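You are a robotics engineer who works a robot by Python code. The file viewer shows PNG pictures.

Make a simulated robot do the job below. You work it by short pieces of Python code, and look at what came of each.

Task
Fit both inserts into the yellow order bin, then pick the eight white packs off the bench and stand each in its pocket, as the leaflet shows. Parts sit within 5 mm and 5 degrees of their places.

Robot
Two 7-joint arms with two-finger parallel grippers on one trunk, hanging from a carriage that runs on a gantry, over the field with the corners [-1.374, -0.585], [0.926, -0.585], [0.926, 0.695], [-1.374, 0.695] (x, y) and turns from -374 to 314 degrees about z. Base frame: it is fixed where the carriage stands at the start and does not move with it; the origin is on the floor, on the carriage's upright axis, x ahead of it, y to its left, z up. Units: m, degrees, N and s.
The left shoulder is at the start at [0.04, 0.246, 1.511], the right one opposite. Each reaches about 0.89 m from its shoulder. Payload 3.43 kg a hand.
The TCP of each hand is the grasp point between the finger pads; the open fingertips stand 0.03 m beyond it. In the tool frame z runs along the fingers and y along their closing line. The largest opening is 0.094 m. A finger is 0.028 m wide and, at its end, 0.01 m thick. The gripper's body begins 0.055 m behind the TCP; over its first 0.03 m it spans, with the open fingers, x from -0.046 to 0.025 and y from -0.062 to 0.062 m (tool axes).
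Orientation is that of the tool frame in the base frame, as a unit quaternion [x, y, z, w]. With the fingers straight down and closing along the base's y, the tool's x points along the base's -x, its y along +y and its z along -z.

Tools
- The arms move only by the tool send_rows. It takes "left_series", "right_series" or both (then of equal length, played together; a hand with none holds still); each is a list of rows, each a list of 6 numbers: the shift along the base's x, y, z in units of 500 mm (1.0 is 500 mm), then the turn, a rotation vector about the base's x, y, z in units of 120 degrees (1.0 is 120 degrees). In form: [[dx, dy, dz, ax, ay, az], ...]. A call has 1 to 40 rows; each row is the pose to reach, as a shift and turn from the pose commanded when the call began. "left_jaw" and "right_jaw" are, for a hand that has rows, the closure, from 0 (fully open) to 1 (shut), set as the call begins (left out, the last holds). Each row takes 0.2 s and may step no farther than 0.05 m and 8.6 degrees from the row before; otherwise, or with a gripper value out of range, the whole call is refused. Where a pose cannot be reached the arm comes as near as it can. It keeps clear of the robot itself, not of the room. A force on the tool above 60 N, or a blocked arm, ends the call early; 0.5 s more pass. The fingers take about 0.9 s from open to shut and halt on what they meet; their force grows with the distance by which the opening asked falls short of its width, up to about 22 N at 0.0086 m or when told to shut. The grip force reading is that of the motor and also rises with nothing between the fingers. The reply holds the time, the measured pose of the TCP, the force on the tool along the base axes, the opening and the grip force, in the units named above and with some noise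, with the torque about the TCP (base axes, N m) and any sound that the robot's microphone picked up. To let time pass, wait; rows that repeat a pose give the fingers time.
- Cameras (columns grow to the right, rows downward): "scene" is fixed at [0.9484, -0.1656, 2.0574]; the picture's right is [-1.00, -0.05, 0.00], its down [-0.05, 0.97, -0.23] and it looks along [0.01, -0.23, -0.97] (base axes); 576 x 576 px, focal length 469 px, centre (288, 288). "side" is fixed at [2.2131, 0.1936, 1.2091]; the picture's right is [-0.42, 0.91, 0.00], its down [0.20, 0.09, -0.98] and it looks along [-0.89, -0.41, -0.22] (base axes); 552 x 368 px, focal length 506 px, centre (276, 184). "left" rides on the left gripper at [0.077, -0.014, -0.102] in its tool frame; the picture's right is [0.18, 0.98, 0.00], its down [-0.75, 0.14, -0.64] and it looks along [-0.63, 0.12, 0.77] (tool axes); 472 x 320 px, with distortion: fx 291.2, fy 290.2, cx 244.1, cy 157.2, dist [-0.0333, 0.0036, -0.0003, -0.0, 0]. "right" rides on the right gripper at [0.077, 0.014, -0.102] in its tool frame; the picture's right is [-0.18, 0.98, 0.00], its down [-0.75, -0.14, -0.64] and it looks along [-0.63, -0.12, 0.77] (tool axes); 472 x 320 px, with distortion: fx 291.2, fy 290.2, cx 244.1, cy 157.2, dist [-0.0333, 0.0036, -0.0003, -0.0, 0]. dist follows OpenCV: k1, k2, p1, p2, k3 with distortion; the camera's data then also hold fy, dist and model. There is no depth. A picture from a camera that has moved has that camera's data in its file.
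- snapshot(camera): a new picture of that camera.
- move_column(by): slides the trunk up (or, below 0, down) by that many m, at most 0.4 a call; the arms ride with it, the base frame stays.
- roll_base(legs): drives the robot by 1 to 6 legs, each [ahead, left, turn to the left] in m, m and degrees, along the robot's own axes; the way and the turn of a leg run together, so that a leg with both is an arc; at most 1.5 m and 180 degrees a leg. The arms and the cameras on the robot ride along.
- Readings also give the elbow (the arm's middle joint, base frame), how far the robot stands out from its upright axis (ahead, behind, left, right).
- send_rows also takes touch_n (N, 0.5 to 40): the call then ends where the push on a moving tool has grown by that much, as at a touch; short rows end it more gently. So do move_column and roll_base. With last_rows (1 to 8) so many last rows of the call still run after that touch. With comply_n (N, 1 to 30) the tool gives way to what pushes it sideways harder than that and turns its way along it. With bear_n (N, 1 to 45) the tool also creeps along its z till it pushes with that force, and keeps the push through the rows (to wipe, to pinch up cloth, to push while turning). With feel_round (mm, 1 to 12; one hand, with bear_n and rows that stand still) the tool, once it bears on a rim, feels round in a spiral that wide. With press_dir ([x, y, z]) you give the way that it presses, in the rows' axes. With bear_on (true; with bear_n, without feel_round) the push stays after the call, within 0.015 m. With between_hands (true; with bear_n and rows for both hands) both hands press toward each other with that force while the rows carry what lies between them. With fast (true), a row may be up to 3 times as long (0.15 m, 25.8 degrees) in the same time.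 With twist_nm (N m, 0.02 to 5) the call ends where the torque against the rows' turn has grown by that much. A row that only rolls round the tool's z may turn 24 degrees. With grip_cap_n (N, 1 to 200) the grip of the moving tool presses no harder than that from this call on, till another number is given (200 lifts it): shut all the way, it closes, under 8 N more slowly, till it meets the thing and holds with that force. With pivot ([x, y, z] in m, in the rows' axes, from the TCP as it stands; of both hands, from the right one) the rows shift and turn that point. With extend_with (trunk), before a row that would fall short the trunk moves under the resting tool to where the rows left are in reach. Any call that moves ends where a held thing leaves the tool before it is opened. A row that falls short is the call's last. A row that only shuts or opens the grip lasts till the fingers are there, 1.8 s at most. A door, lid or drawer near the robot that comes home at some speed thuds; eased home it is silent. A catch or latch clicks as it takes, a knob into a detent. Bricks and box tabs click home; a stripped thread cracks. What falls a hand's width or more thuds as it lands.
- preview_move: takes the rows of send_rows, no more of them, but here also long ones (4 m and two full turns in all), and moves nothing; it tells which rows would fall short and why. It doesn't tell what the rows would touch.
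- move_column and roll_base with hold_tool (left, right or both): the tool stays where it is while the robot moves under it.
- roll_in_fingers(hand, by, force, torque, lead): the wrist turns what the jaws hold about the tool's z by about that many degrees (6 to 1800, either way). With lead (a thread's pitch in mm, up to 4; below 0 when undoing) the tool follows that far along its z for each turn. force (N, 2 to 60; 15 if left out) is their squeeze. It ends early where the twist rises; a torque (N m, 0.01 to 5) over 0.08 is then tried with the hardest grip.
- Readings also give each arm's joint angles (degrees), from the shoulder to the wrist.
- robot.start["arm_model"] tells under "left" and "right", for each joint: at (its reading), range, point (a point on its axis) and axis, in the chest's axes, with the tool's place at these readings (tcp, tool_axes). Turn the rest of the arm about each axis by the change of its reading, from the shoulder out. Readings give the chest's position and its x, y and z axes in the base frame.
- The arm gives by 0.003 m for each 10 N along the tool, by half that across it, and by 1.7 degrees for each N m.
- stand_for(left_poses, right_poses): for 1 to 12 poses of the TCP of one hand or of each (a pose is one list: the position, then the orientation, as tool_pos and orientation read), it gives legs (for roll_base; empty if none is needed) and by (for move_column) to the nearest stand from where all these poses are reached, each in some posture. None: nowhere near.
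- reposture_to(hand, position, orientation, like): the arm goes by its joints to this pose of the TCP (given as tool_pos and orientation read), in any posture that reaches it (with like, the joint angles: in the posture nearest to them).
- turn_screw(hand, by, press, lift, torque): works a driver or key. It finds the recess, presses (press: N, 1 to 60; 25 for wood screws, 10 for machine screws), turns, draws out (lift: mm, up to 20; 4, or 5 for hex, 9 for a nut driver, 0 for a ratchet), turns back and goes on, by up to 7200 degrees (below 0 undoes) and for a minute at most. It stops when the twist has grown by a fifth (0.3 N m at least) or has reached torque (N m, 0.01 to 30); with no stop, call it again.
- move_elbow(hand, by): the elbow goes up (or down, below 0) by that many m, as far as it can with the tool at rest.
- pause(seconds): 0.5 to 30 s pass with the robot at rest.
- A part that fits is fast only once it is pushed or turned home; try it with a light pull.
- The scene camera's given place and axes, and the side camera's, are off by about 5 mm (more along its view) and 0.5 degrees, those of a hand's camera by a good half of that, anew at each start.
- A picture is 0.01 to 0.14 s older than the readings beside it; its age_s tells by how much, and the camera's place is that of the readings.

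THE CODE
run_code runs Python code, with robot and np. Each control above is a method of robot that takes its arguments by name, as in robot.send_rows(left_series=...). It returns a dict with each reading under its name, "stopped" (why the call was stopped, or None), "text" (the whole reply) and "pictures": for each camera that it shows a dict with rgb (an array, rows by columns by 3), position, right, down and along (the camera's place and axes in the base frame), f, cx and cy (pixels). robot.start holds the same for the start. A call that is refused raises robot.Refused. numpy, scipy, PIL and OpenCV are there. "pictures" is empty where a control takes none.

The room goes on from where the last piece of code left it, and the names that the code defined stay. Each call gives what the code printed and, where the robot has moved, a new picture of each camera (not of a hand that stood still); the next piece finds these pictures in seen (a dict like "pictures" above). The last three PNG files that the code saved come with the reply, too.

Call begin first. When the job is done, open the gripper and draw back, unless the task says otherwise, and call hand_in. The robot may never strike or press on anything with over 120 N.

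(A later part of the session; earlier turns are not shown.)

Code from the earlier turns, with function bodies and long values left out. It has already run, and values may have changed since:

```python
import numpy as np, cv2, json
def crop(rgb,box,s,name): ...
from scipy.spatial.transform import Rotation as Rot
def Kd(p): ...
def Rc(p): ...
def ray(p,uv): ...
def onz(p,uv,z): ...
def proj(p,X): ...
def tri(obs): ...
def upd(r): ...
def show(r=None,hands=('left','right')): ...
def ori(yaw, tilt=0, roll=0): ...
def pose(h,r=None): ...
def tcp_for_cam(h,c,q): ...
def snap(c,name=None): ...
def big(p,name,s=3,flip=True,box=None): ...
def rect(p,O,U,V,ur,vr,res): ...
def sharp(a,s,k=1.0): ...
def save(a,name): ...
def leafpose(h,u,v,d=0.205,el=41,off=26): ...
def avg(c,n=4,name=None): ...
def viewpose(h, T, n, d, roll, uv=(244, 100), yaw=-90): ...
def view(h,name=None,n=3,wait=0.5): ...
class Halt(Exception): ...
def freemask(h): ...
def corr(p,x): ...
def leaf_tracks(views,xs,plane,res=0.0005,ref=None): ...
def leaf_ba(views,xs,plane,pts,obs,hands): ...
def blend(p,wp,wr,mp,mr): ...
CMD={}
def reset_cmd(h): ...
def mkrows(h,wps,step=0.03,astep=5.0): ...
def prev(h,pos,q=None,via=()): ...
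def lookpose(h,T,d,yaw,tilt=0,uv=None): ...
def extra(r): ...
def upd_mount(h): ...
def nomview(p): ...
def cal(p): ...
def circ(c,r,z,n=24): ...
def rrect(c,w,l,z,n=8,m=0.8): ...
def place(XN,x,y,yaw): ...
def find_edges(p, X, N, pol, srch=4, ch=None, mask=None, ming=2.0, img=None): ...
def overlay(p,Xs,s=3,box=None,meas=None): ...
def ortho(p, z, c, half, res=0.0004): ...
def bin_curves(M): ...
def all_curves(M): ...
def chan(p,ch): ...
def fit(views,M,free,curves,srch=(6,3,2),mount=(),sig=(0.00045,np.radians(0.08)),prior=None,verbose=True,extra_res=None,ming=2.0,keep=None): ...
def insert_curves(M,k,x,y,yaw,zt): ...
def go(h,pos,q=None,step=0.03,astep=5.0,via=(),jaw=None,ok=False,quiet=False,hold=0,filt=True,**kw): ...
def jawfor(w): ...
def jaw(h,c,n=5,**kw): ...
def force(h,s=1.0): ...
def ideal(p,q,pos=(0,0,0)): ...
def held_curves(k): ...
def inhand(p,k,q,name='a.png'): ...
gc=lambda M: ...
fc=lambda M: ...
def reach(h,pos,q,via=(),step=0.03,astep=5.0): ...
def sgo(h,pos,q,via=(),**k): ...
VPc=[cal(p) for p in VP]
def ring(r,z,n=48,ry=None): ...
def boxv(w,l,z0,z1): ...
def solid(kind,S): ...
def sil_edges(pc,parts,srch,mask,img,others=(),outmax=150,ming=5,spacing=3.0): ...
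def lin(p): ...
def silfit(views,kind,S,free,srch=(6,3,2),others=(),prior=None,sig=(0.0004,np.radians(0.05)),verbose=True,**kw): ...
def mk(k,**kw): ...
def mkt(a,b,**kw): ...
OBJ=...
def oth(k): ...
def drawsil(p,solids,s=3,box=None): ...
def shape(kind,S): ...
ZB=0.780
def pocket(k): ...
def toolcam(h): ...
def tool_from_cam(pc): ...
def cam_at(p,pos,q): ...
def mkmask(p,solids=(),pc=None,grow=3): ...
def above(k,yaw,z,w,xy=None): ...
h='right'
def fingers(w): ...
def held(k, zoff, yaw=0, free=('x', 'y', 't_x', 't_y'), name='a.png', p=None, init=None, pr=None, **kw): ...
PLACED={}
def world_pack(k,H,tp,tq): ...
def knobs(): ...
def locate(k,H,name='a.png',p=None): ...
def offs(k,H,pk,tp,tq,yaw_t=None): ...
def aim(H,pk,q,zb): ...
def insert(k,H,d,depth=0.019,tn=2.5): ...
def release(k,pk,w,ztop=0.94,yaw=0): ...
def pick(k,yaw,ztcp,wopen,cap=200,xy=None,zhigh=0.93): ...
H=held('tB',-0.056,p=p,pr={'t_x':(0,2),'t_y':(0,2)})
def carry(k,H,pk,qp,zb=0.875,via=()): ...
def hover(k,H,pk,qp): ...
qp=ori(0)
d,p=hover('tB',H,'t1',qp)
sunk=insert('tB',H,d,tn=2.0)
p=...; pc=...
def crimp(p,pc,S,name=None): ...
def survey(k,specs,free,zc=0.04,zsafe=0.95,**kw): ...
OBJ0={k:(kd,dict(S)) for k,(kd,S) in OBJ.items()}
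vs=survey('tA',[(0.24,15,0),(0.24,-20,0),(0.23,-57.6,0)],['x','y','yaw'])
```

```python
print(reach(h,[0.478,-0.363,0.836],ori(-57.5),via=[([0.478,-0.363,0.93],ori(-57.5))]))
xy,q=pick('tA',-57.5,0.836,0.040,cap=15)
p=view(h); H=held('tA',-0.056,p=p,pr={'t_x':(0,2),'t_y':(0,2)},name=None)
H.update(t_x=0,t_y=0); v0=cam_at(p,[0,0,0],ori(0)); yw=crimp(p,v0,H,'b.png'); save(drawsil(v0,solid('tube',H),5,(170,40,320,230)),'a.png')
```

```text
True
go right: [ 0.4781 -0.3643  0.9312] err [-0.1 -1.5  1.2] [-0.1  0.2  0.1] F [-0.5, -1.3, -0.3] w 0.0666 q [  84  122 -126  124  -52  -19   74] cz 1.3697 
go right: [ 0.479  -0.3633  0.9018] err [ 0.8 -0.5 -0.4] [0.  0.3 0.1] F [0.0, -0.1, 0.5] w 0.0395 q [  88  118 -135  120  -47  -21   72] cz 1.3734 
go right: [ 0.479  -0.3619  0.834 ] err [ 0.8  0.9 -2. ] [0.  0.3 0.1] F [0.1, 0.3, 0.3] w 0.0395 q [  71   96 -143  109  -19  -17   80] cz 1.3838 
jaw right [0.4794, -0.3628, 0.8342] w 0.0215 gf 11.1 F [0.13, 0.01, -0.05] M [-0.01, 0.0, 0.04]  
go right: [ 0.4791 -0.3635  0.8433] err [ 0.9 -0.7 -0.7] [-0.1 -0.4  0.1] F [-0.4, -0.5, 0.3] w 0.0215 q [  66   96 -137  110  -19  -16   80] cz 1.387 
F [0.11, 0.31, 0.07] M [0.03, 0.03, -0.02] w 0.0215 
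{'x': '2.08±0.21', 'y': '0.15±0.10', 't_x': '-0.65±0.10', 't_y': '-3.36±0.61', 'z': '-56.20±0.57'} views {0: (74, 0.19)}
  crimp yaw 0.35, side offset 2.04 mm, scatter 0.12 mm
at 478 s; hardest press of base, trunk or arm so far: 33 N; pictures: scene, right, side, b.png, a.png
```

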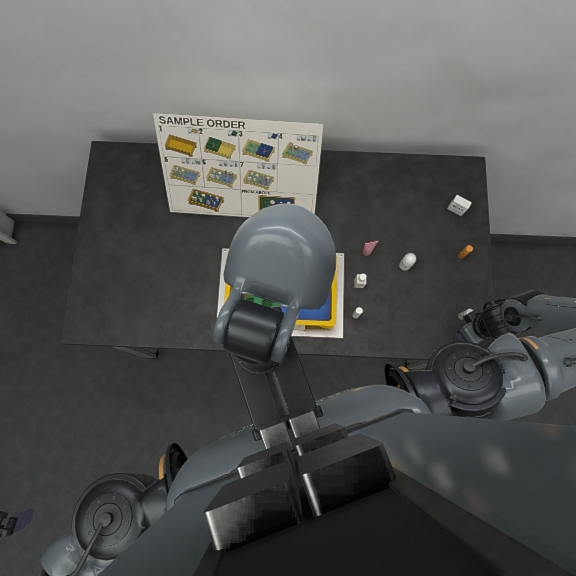

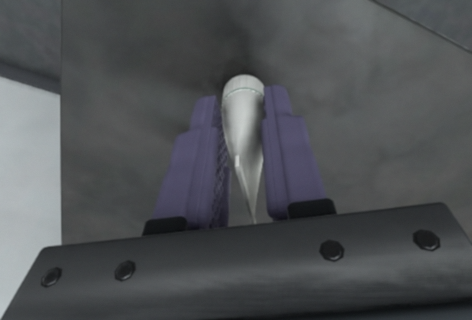

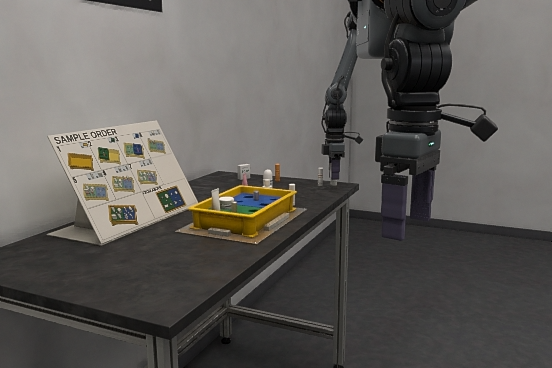

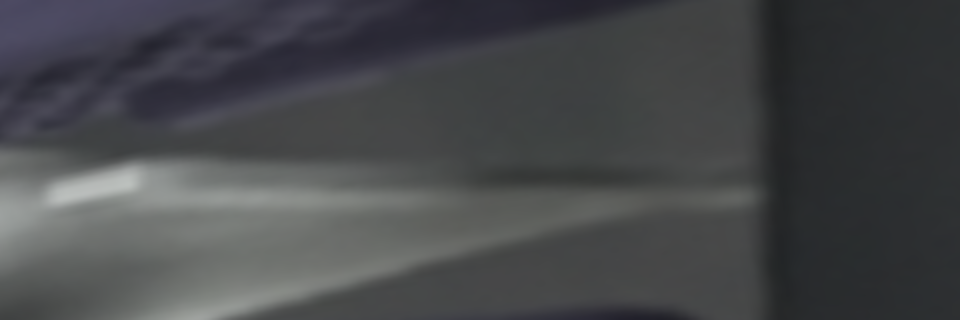

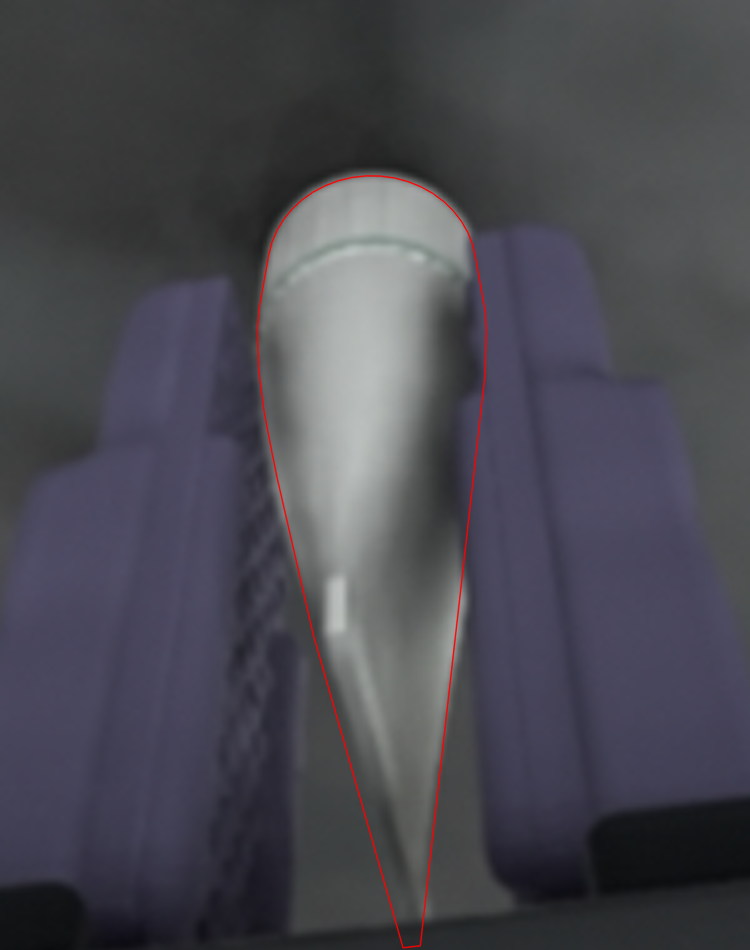

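```python
H.update(x=0.0017,y=0.0002,z=-0.0553,t_x=-0.5,t_y=0,yaw=0.5)
qp=ori(-0.3); carry('tA',H,'t2',qp,via=[([0.56,-0.42],ori(-20))]); d,p=hover('tA',H,'t2',qp)
save(drawsil(cam_at(p,[0,0,0],ori(0)),solid('tube',H),5,(170,40,320,230)),'b.png')
```

```text
go right: [ 0.4798 -0.362   0.9303] err [1.5 0.9 0. ] [-0.1 -0.3  0.1] F [-0.8, 0.8, -0.6] w 0.0215 q [  61  111 -119  122  -34  -16   78] cz 1.3969 
go right: [ 0.5599 -0.4202  0.9307] err [-0.1 -0.2  0.4] [ 0.2  0.1 -0.3] F [-0.4, -0.1, -0.5] w 0.0215 q [  60   97 -110  123  -44  -21   58] cz 1.3969 
go right: [ 1.0095 -0.4242  0.9313] err [-0.8 -0.3  1. ] [0.1 0.2 0.1] F [0.9, -0.6, 0.0] w 0.0215 q [  74   17 -108  100  -70  -19  105] cz 1.397 
go right: [ 1.0104 -0.4245  0.8836] err [ 0.1 -0.6 -0.7] [0.1 0.1 0.2] F [0.3, 0.1, 0.0] w 0.0215 q [  70   15 -111   93  -65  -20  100] cz 1.3963 
  bottom-pocket [2.15 0.05 7.18] mm, lean [0.08 0.42], yaw 0.38, tool-cmd [ 2.21  0.04 -0.22]
at 497 s; hardest press of base, trunk or arm so far: 33 N; pictures: scene, right, side, a.png, b.png
```

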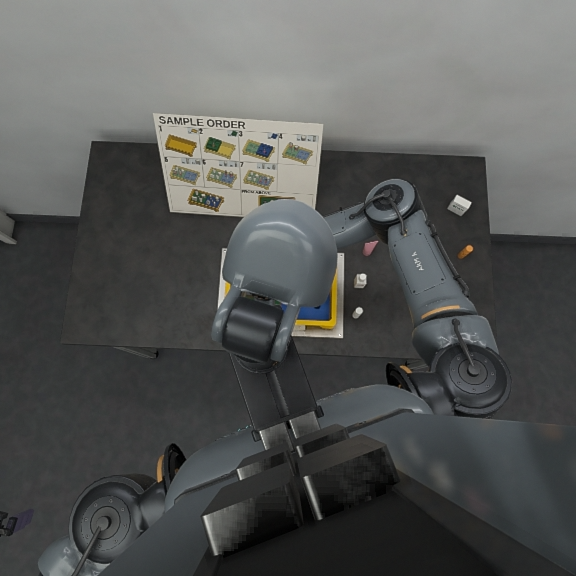

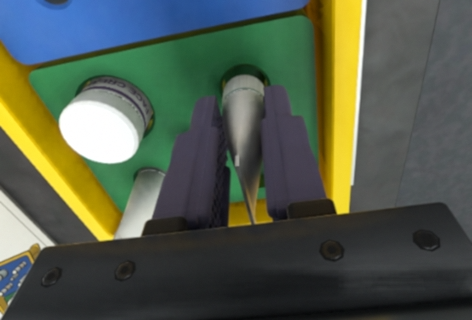

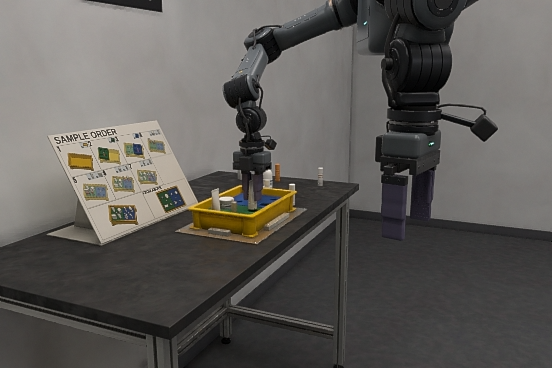

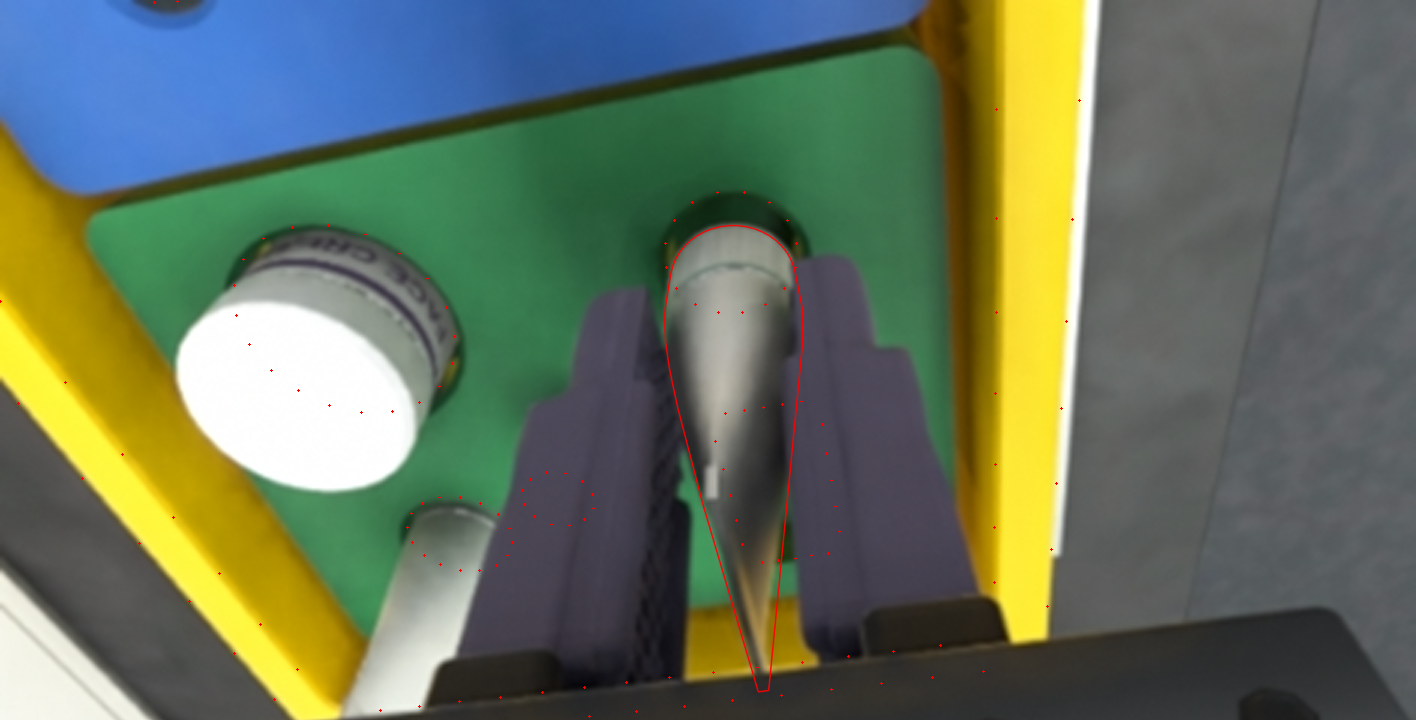

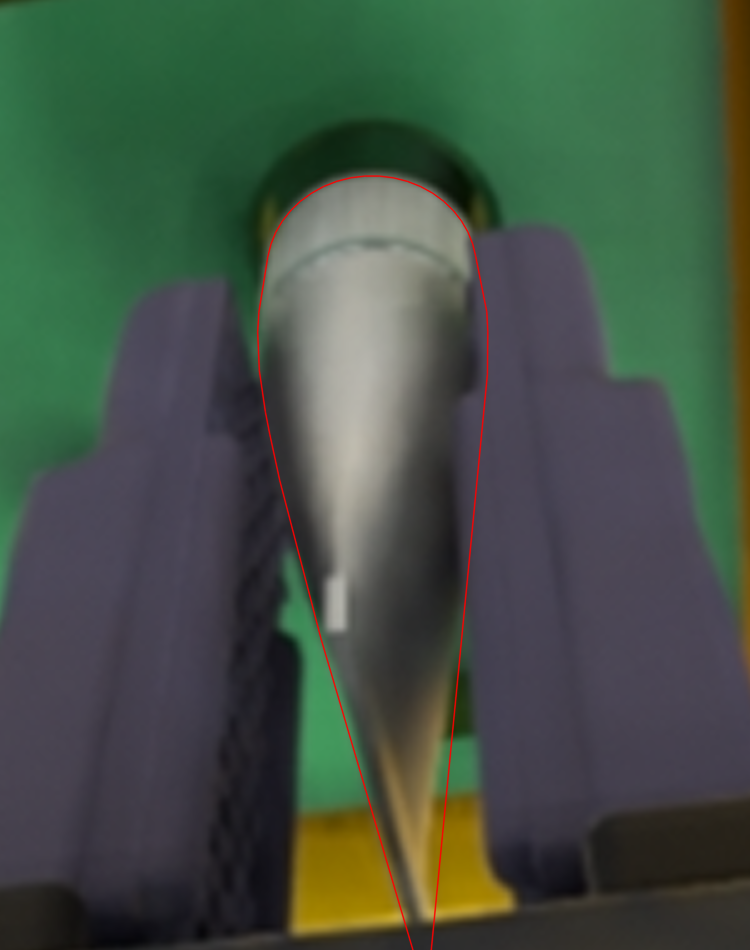

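```python
p0,q=CMD[h]; go(h,p0+[-0.0016,0,-0.003],q,step=0.002,touch_n=2,filt=False)
p=view(h); tp,tq=locate('tA',H,p=p); d=offs('tA',H,'t2',tp,tq); print(p['rawpose'][0],tp,CMD[h][0])
save(drawsil(cam_at(p,[0,0,0],ori(0)),solid('tube',H),8,(200,40,290,130)),'b.png')
```

```text
go right: [ 1.0095 -0.4236  0.8813] err [0.8 0.4 0.1] [0.2 0.2 0. ] F [0.2, 0.6, -0.4] w 0.0215 q [  70   15 -111   93  -64  -21  100] cz 1.3964 
  bottom-pocket [-1.02  1.14  4.75] mm, lean [0.12 0.35], yaw 0.35, tool-cmd [0.67 1.06 0.35]
[ 1.0101 -0.4237  0.8817] [ 1.0094 -0.423   0.8816] [ 1.0087 -0.424   0.8812]
at 498 s; hardest press of base, trunk or arm so far: 33 N; pictures: scene, side, a.png, b.png
```

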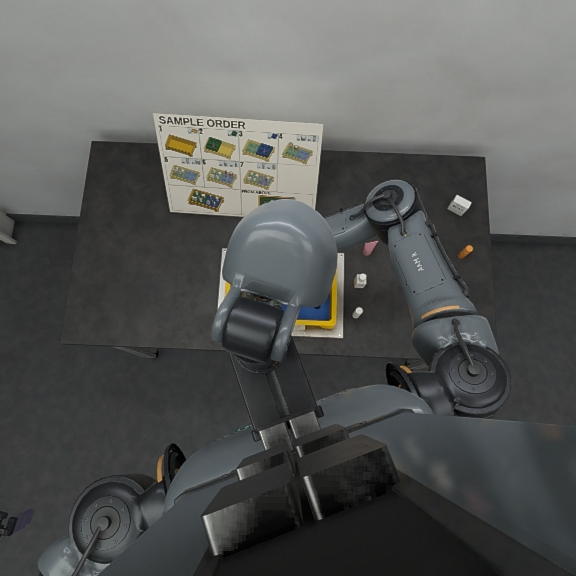

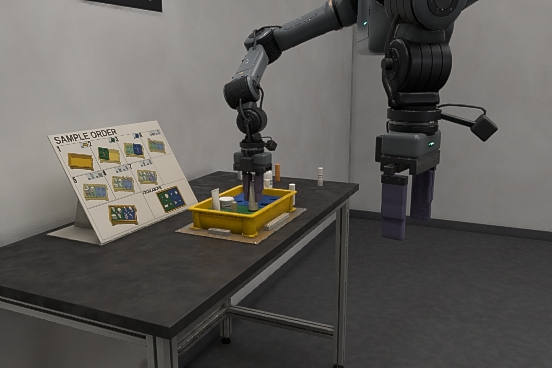

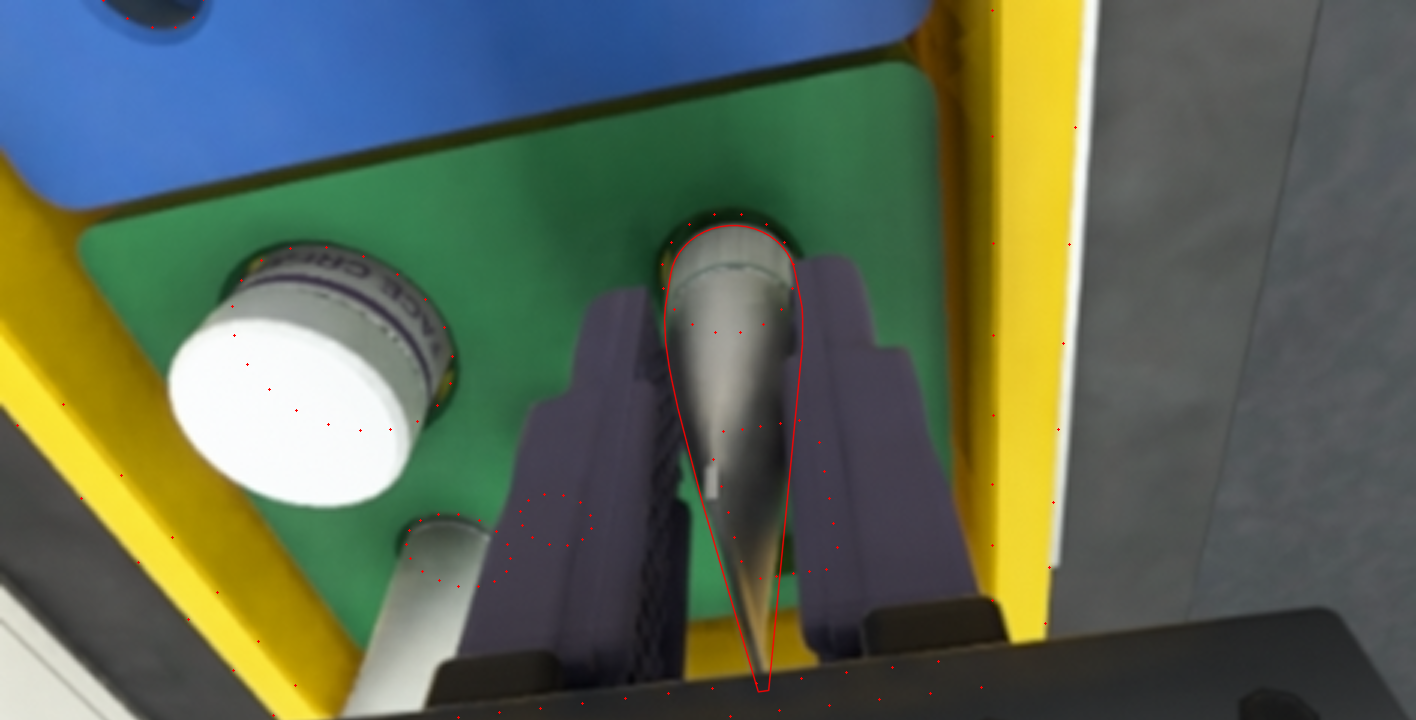

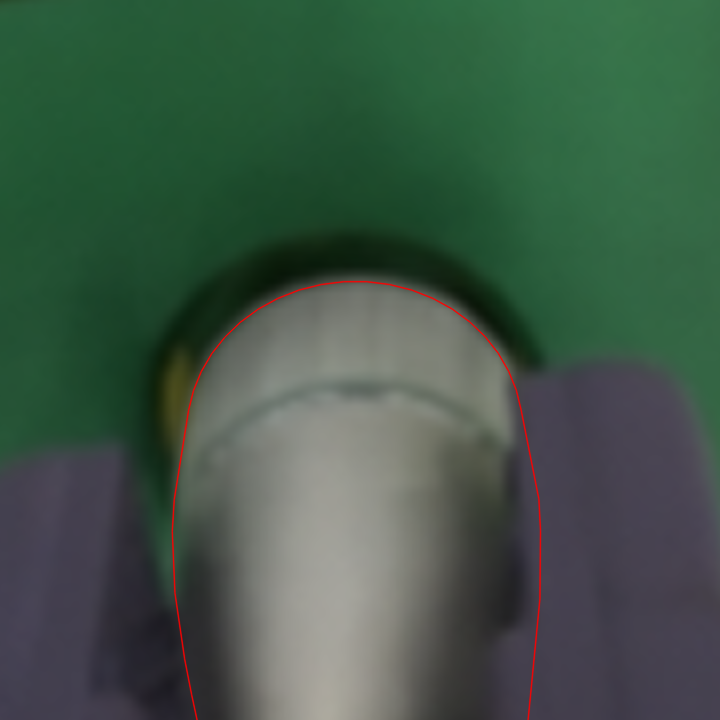

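```python
d2=d.copy(); d2[:2]*=0.6
sunk=insert('tA',H,d2,tn=2.0)
if sunk>0.013:
    release('tA','t2',0.036,0.945)
    go(h,[0.985,-0.44,0.965],ori(25),jaw=0.0)
    p=view(h); pc=cal(p); crimp(p,pc,OBJ['tA'][1],'b.png'); save(drawsil(pc,[V for k in PLACED for V in solid(*OBJ[k])],3,(0,0,472,240)),'a.png')
```

```text
go right: [ 1.0101 -0.4243  0.8802] err [0.8 0.4 0.7] [0.2 0.1 0. ] F [0.6, -0.3, -0.4] w 0.0215 q [  70   15 -111   93  -64  -21   99] cz 1.3964 
go right: [ 1.0099 -0.4242  0.8623] err [0.6 0.5 4.8] [0.1 0.1 0.2] F [-0.6, 0.8, 0.4] w 0.0215 q [  68   14 -112   90  -62  -21   97] cz 1.3964 stopped in row 19 (right hand): the force on the tool changed by as much as
  sunk below pocket rim mm 14.2
F [-0.28, -0.06, 0.17] M [-0.01, 0.02, -0.01] w 0.0215 
jaw right [1.0099, -0.4243, 0.8623] w 0.0363 gf 0.1 F [-0.1, 0.13, -0.12] M [-0.01, -0.01, 0.0]  
go right: [ 1.0093 -0.4236  0.882 ] err [ 0.   1.1 -0.3] [0.2 0.1 0.2] F [0.2, 0.7, 0.0] w 0.0363 q [  70   15 -111   93  -65  -21   99] cz 1.3964 
go right: [ 1.0112 -0.4248  0.9437] err [ 1.9 -0.1 -1.3] [0.1 0.1 0.2] F [0.6, -0.7, 0.5] w 0.0363 q [  75   17 -106  101  -72  -18  106] cz 1.3964 
go right: [ 0.9837 -0.4396  0.9644] err [-1.3  0.4 -0.6] [ 0.   0.  -0.2] F [-0.5, 0.4, -0.1] w 0.0937 q [  80   22 -109  107  -71  -15   81] cz 1.3955 
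  crimp yaw -0.36, side offset -0.33 mm, scatter 0.04 mm
at 511 s; hardest press of base, trunk or arm so far: 33 N; pictures: scene, right, side, b.png, a.png
```

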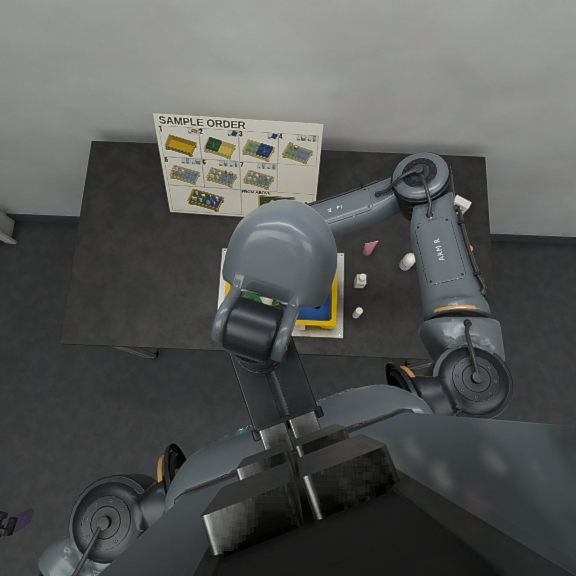

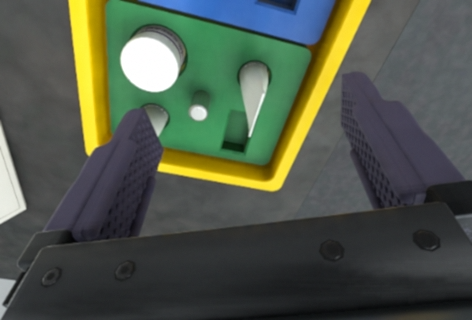

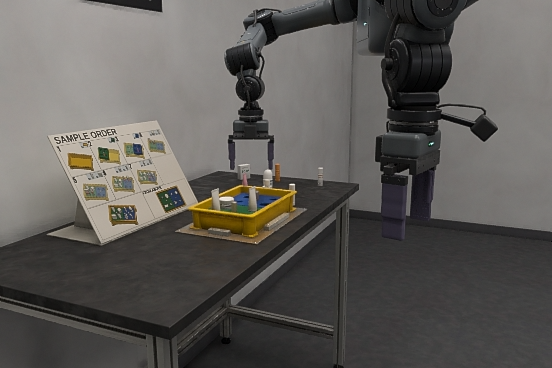

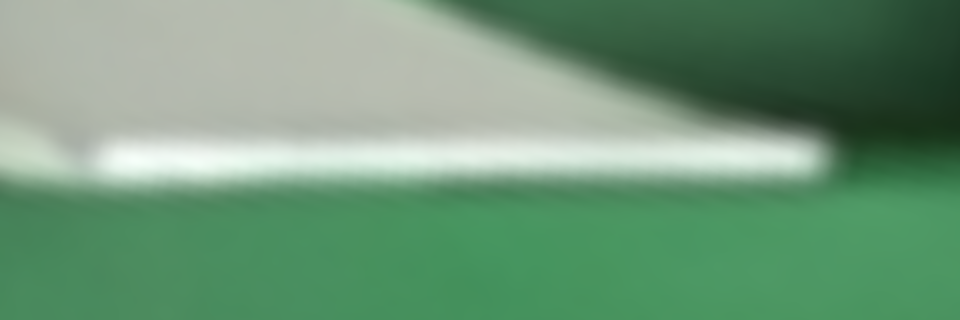

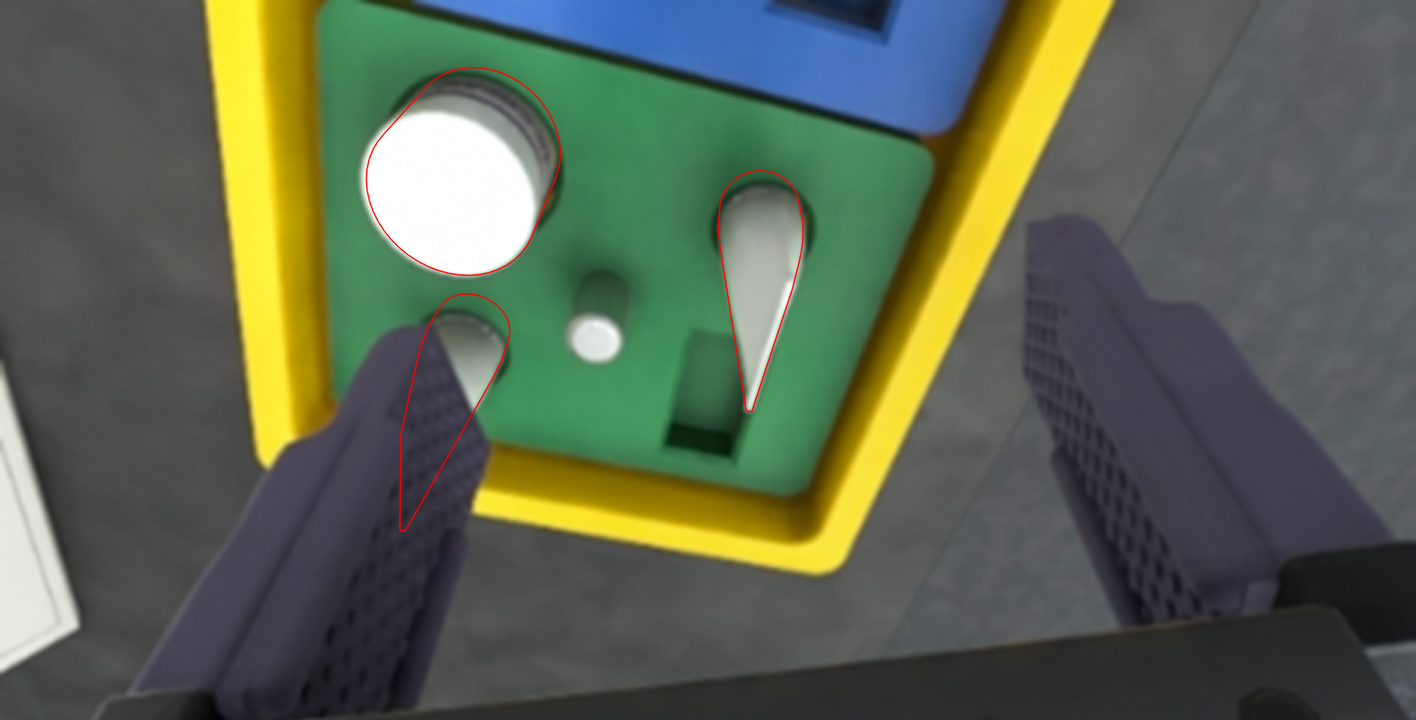

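```python
sgo(h,[0.66,-0.58,1.02],ori(0))
r=upd(robot.move_column(by=-0.06)); print(r['stopped'],extra(r)); show()
for hh in('left','right'): reset_cmd(hh)
print(reach(h,[0.474,-0.738,0.836],ori(-30),via=[([0.474,-0.738,0.93],ori(-30))]))
vs=survey('soap',[(0.25,-100,0),(0.25,-60,0),(0.24,-30,0)],['x','y','yaw','w','l','h'],zc=0.03)
```

```text
go right: [ 0.658  -0.5805  1.0215] err [-2.  -0.5  1.5] [0.  0.1 0.1] F [-0.4, 0.8, 0.3] w 0.0937 q [  90   76 -111  110  -70   -7   55] cz 1.3974 
None []
t 515.1 stopped None base [0.9155, -0.0651, -67.9] chest [0.9152, -0.0673, 1.3363]
left [1.5297, 0.0798, 0.9608] [0.766, 0.643, 0.0, 0.001] F [0.5, 0.4, 0.6] M [0.03, 0.02, 0.01] w 0.094 gf 0.0 q [83.3, 128.0, -109.3, 111.9, -65.5, -5.0, 39.8]
right [0.6587, -0.5821, 0.9611] [-0.001, 1.0, 0.0, -0.001] F [-0.1, -0.6, 0.7] M [0.01, -0.02, -0.02] w 0.0937 gf 0.1 q [91.1, 76.2, -111.9, 110.4, -70.3, -6.9, 55.1]
True
{'x': '474.26±0.19', 'y': '-737.55±0.23', 'yaw': '-29.10±0.14', 'w': '45.95±0.11', 'l': '22.01±0.11', 'h': '55.68±0.21'} views {0: (68, 0.11), 1: (67, 0.09), 2: (69, 0.12), 4: (10, 0.04), 7: (14, 0.06), 8: (46, 0.07), 9: (39, 0.08), 13: (27, 0.07)}
  near views only: {'x': '474.18±0.27', 'y': '-737.40±0.28', 'yaw': '-29.00±0.12'} views {0: (70, 0.12), 1: (66, 0.11), 2: (70, 0.11)}
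at 525 s; hardest press of base, trunk or arm so far: 33 N; pictures: scene, right, left, side, a.png
```

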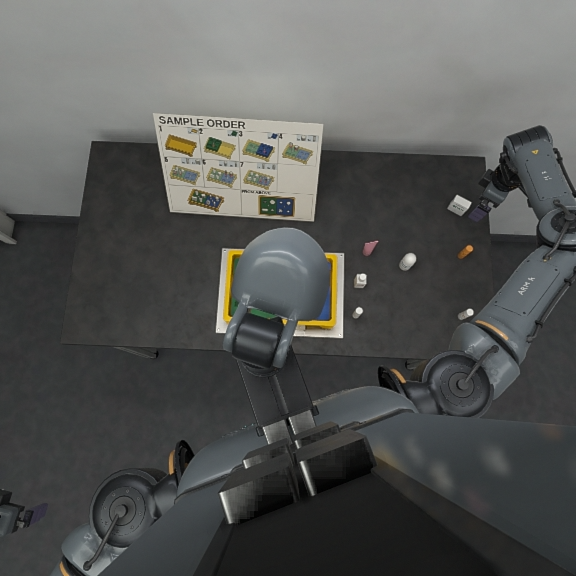

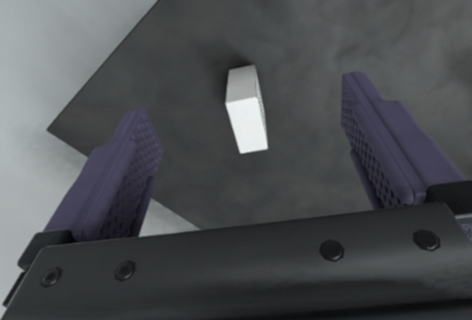

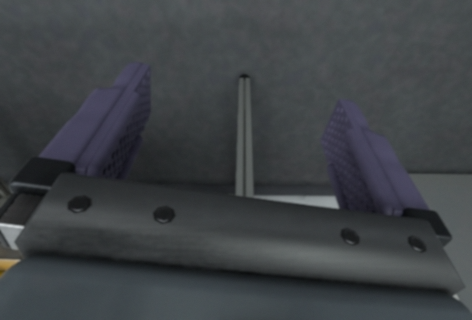

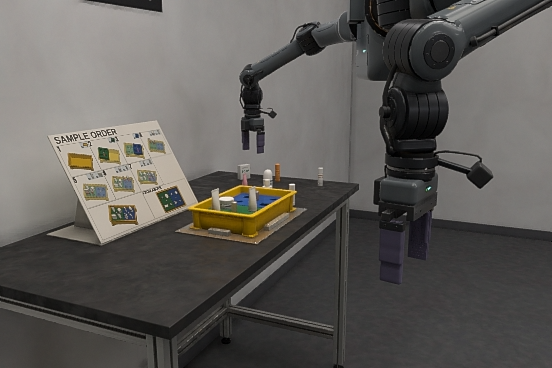

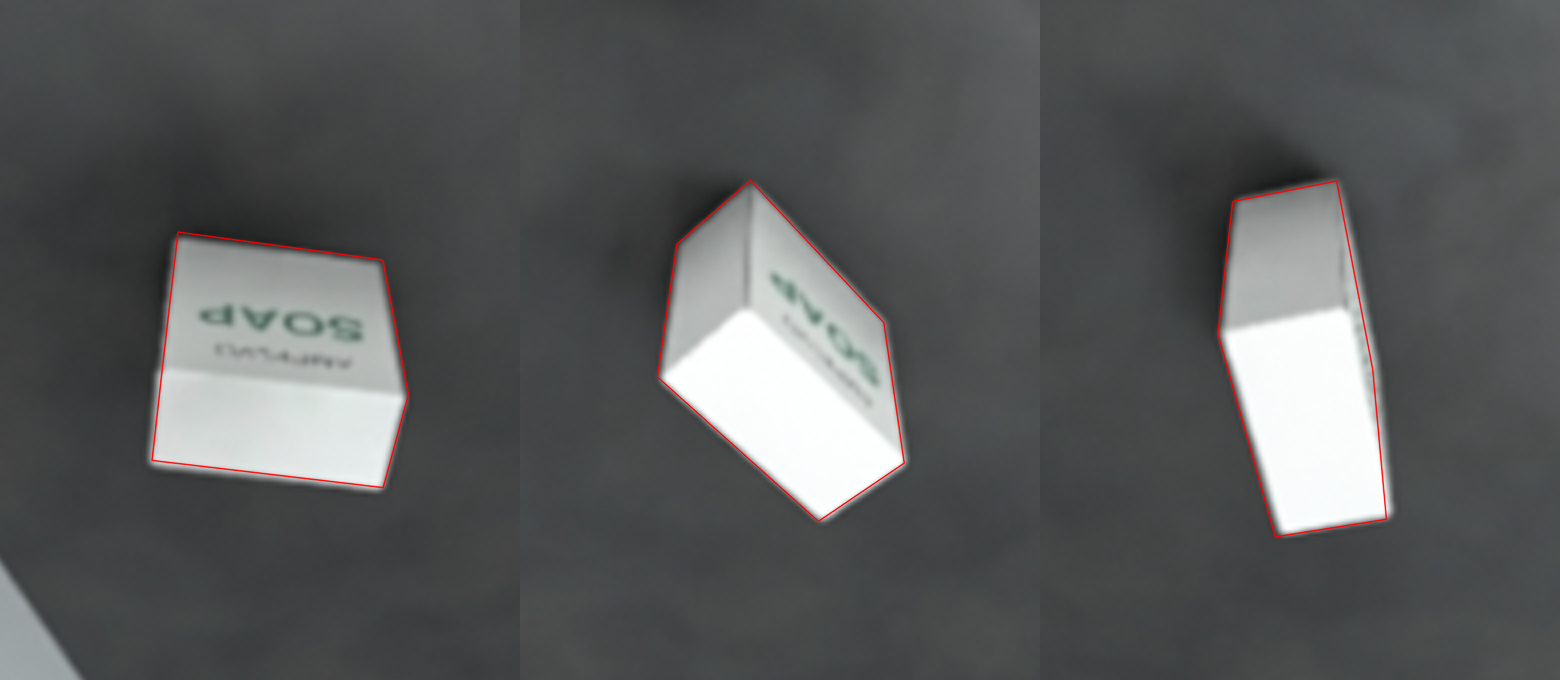

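```python
xy,q=pick('soap',-29.1,0.837,0.040,cap=15)
p=view(h); H=held('soap',-0.057,p=p,free=('x','y','yaw','t_x','t_y'),pr={'yaw':(0,0.5)},outmax=255)
```

```text
go right: [ 0.4732 -0.738   0.9295] err [-1.1 -0.4 -0.5] [ 0.1 -0.1 -0.2] F [-0.6, 0.5, 0.2] w 0.0539 q [  88   63 -122   51  -62   20   45] cz 1.3329 
go right: [ 0.473  -0.7376  0.8751] err [-1.3 -0.  -0.6] [-0.1 -0.2 -0.2] F [0.3, -0.4, 0.1] w 0.0401 q [  78   58 -121   44  -55   24   46] cz 1.3329 
go right: [ 0.4746 -0.7383  0.8369] err [ 0.3 -0.7 -0.1] [-0.1 -0.2 -0.2] F [-0.4, 0.4, 0.7] w 0.0401 q [  71   53 -121   35  -50   28   48] cz 1.3329 
jaw right [0.4746, -0.7384, 0.8368] w 0.0261 gf 13.0 F [0.01, 0.16, 0.04] M [0.04, 0.0, 0.02]  
go right: [ 0.4743 -0.7365  0.8467] err [0.  1.1 1.7] [ 0.1 -0.3 -0.1] F [0.2, -0.7, -0.9] w 0.0261 q [  72   54 -120   38  -51   26   47] cz 1.3329 
F [-0.19, 0.34, -0.3] M [-0.01, 0.02, 0.0] w 0.0261 
{'x': '-0.44±0.15', 'y': '0.54±0.07', 'yaw': '0.21±0.19', 't_x': '-0.41±0.12', 't_y': '0.15±0.71', 'z': '-56.94±0.45'} views {0: (87, 0.07)}
at 537 s; hardest press of base, trunk or arm so far: 33 N; pictures: scene, right, side, a.png
```

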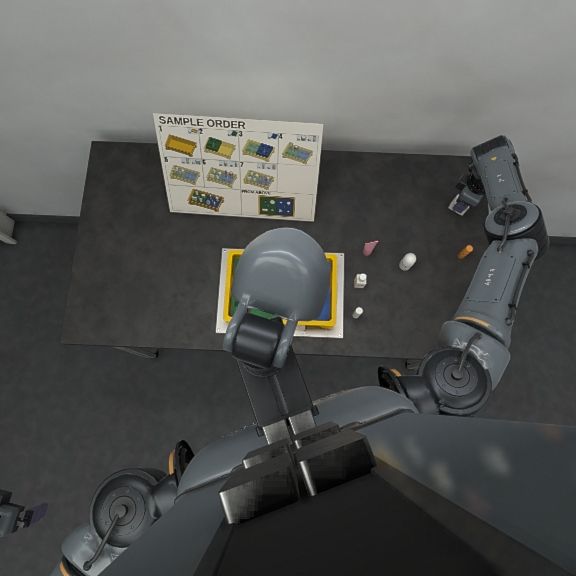

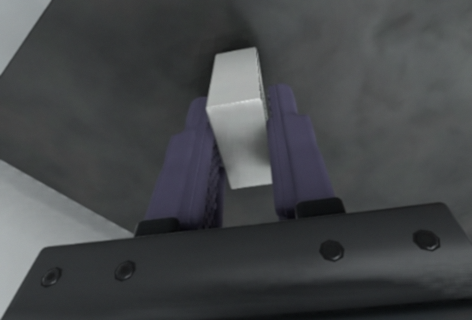

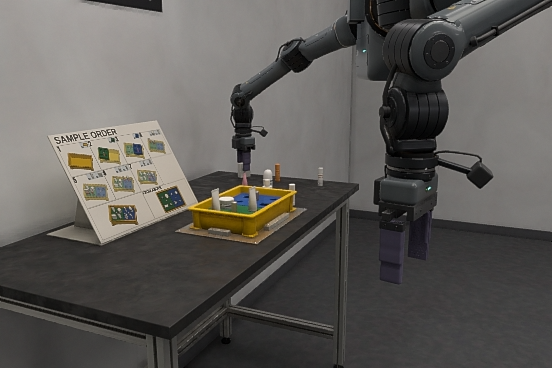

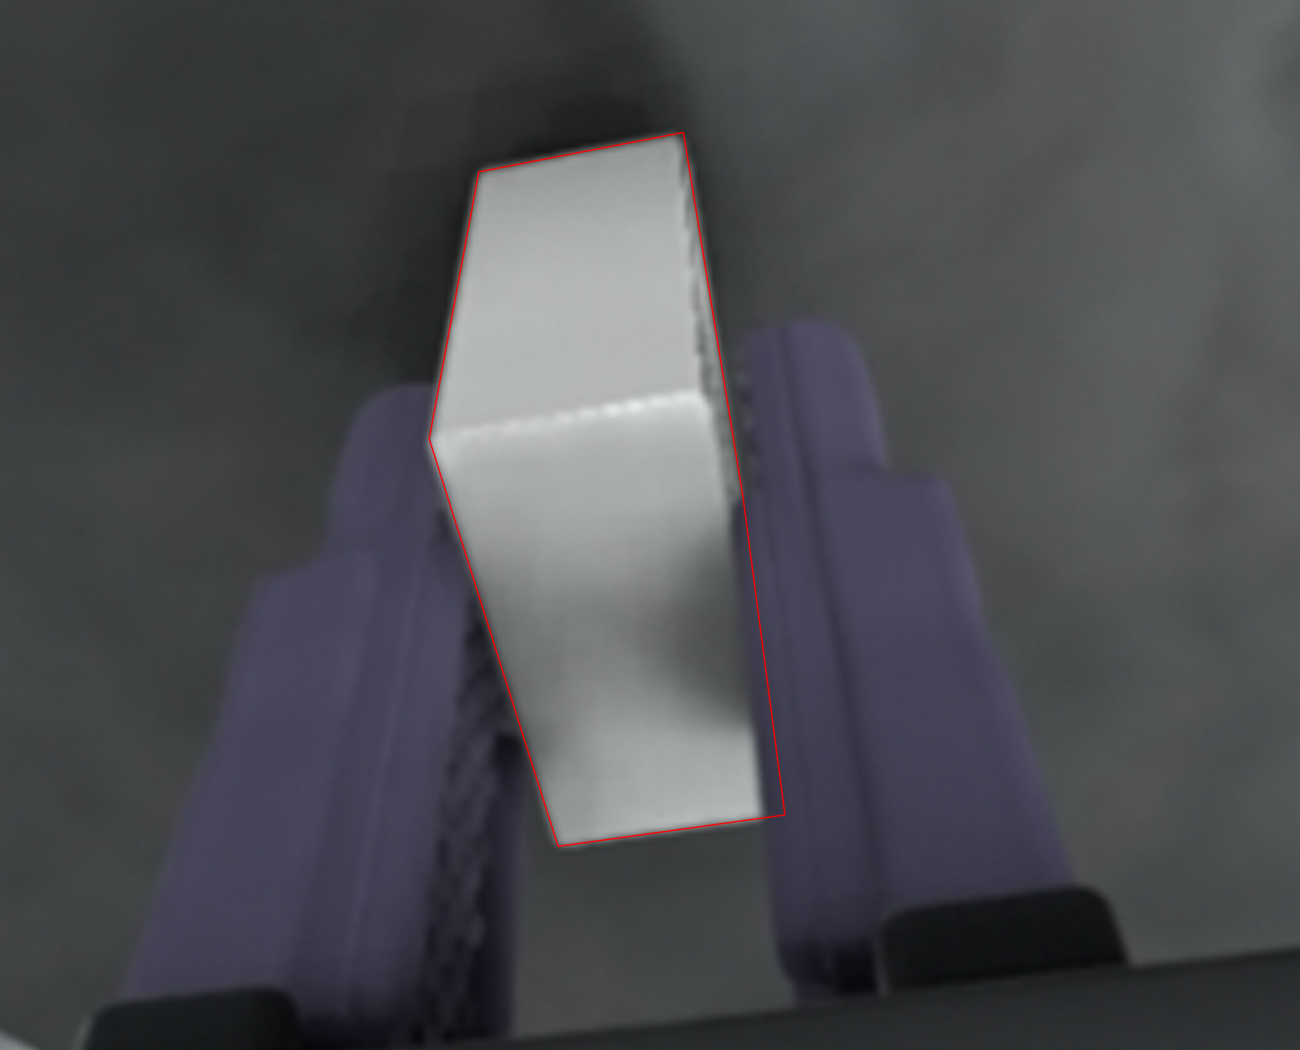

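```python
go(h,xy+[0.834],q,step=0.001,touch_n=1.5,ok=True)
jaw(h,jawfor(0.038),6)
go(h,xy+[0.847],q,step=0.003)
jaw(h,1.0,10,grip_cap_n=15)
go(h,xy+[0.855],q,step=0.002); force(h)
p=view(h); H=held('soap',-0.067,p=p,free=('x','y','yaw','t_x','t_y'),pr={'yaw':(0,0.5)},outmax=255)
```

```text
go right: [ 0.4747 -0.738   0.8364] err [ 0.4 -0.4  2.4] [-0.1 -0.2 -0.1] F [-0.2, 0.3, 0.1] w 0.0261 q [  70   53 -120   35  -50   28   47] cz 1.3329 stopped in row 11 (right hand): the force on the tool changed by as much as
jaw right [0.475, -0.738, 0.8364] w 0.0379 gf 0.0 F [-0.2, 0.08, 0.21] M [-0.01, 0.01, 0.01]  
go right: [ 0.4743 -0.7374  0.8478] err [0.  0.2 0.8] [-0.1  0.1 -0.2] F [0.8, -0.1, -0.8] w 0.0379 q [  72   54 -120   38  -52   26   47] cz 1.3329 
jaw right [0.4745, -0.7375, 0.8478] w 0.0211 gf 12.8 F [0.16, -0.13, 0.13] M [-0.03, -0.03, 0.03]  
go right: [ 0.4744 -0.7377  0.8558] err [ 0.1 -0.1  0.8] [-0.1  0.3 -0.1] F [-0.2, -0.2, -0.2] w 0.0211 q [  74   56 -119   40  -53   24   47] cz 1.3329 
F [0.29, -0.12, -0.39] M [0.0, 0.0, -0.01] w 0.0211 
{'x': '-0.37±0.17', 'y': '0.92±0.07', 'yaw': '-0.22±0.19', 't_x': '-0.09±0.18', 't_y': '-0.56±0.61', 'z': '-67.33±0.50'} views {0: (79, 0.06)}
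at 549 s; hardest press of base, trunk or arm so far: 33 N; pictures: scene, right, side, a.png
```

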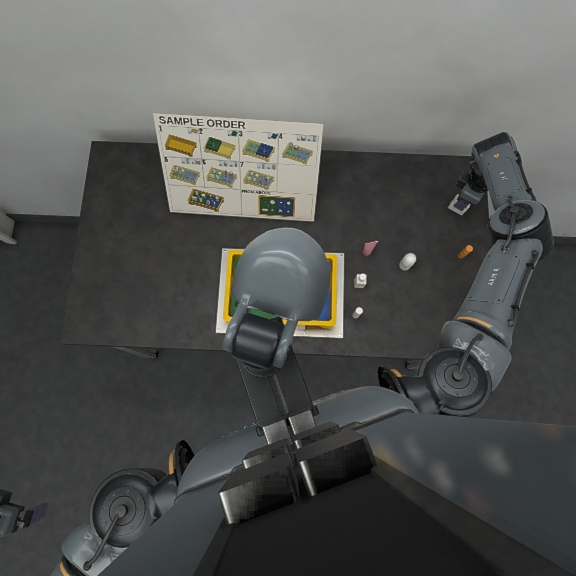

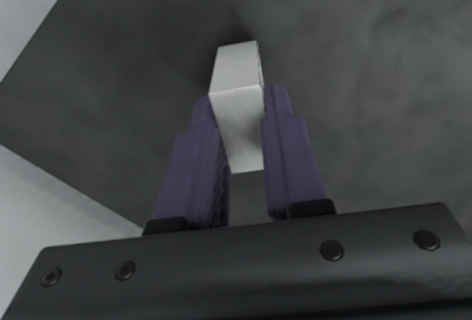

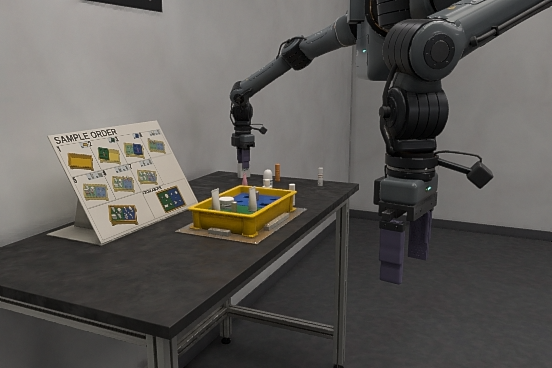

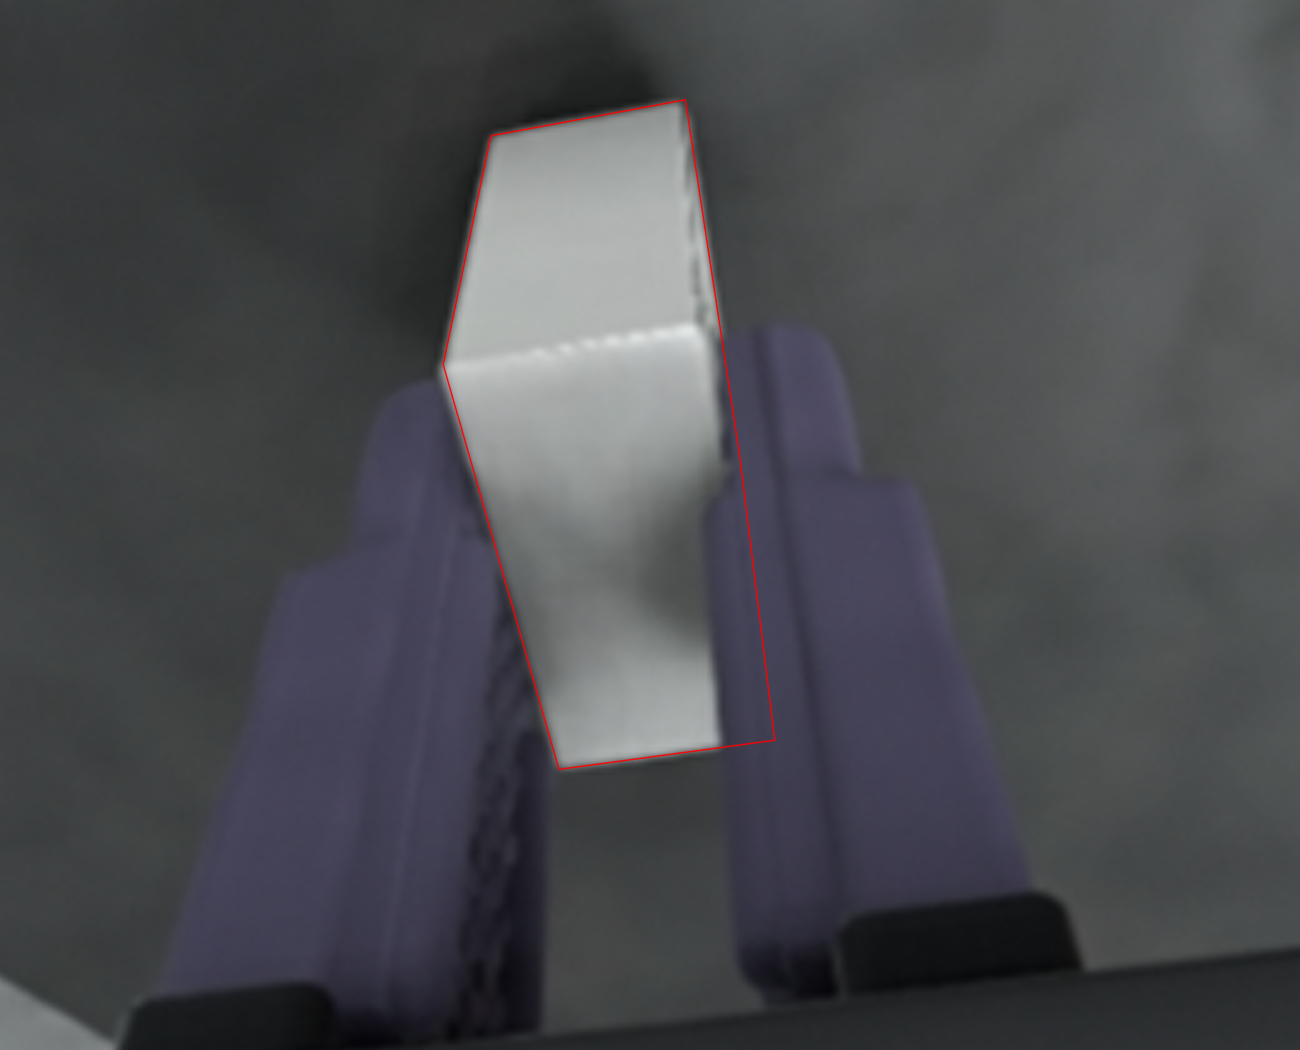

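```python
H.update(t_y=0,x=-0.0005,y=0.0008)
go(h,xy+[0.90],q,step=0.004)
sgo(h,[0.56,-0.68,0.92],ori(-15),step=0.01,astep=2)
r=upd(robot.move_column(by=0.05)); print(r['stopped'],extra(r)); show(hands=('right',))
for hh in('left','right'): reset_cmd(hh)
qp=ori(0.4); carry('soap',H,'soap',qp,zb=0.905,via=[([0.75,-0.55],qp)])
for zb in(0.89,0.872): go(h,aim(H,'soap',qp,zb),qp,step=0.005,touch_n=2.5,quiet=True)
d,p=hover('soap',H,'soap',qp)
```

```text
go right: [ 0.4751 -0.7374  0.9002] err [0.8 0.2 0.2] [-0.1  0.3 -0.1] F [0.4, -0.1, 0.1] w 0.0211 q [  81   61 -118   47  -59   20   45] cz 1.3329 
go right: [ 0.5606 -0.6804  0.9217] err [ 0.6 -0.4  1.7] [ 0.   0.2 -0.1] F [0.5, 0.1, -0.5] w 0.0211 q [  90   71 -118   80  -62    5   48] cz 1.3315 
None []
t 555.5 stopped None base [0.9155, -0.0651, -67.9] chest [0.9153, -0.066, 1.3825]
right [0.5606, -0.6805, 0.97] [0.131, 0.991, 0.0, -0.002] F [0.0, 1.0, -1.2] M [0.04, -0.02, 0.01] w 0.0211 gf 13.1 q [89.5, 70.6, -117.5, 79.4, -62.4, 4.7, 47.4]
go right: [ 0.5608 -0.6818  0.9718] err [ 0.2 -1.3 -0.5] [0. 0. 0.] F [-0.1, -1.2, -0.9] w 0.0211 q [  90   71 -117   80  -63    5   47] cz 1.3826 
go right: [ 0.751  -0.5496  0.9724] err [1.  0.4 0.1] [0.1 0.  0.3] F [-0.3, -0.2, -0.8] w 0.0211 q [  88   63 -115  113  -65  -11   70] cz 1.3826 
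go right: [ 1.0751 -0.4235  0.9728] err [0.6 0.7 0.5] [ 0.1 -0.1  0.2] F [-0.5, -0.4, 0.0] w 0.0211 q [  83    7 -109   95  -71   -8  110] cz 1.387 
go right: [ 1.0734 -0.4245  0.8959] err [-1.1 -0.3 -0.4] [0.1 0.  0.3] F [-0.5, 0.2, -0.7] w 0.0211 q [  77    4 -115   86  -63  -12  104] cz 1.3832 
  bottom-pocket [0.32 0.99 7.2 ] mm, lean [-0.16  0.09], yaw 0.34, tool-cmd [ 0.27  1.02 -0.23]
at 572 s; hardest press of base, trunk or arm so far: 33 N; pictures: scene, right, left, side, a.png
```

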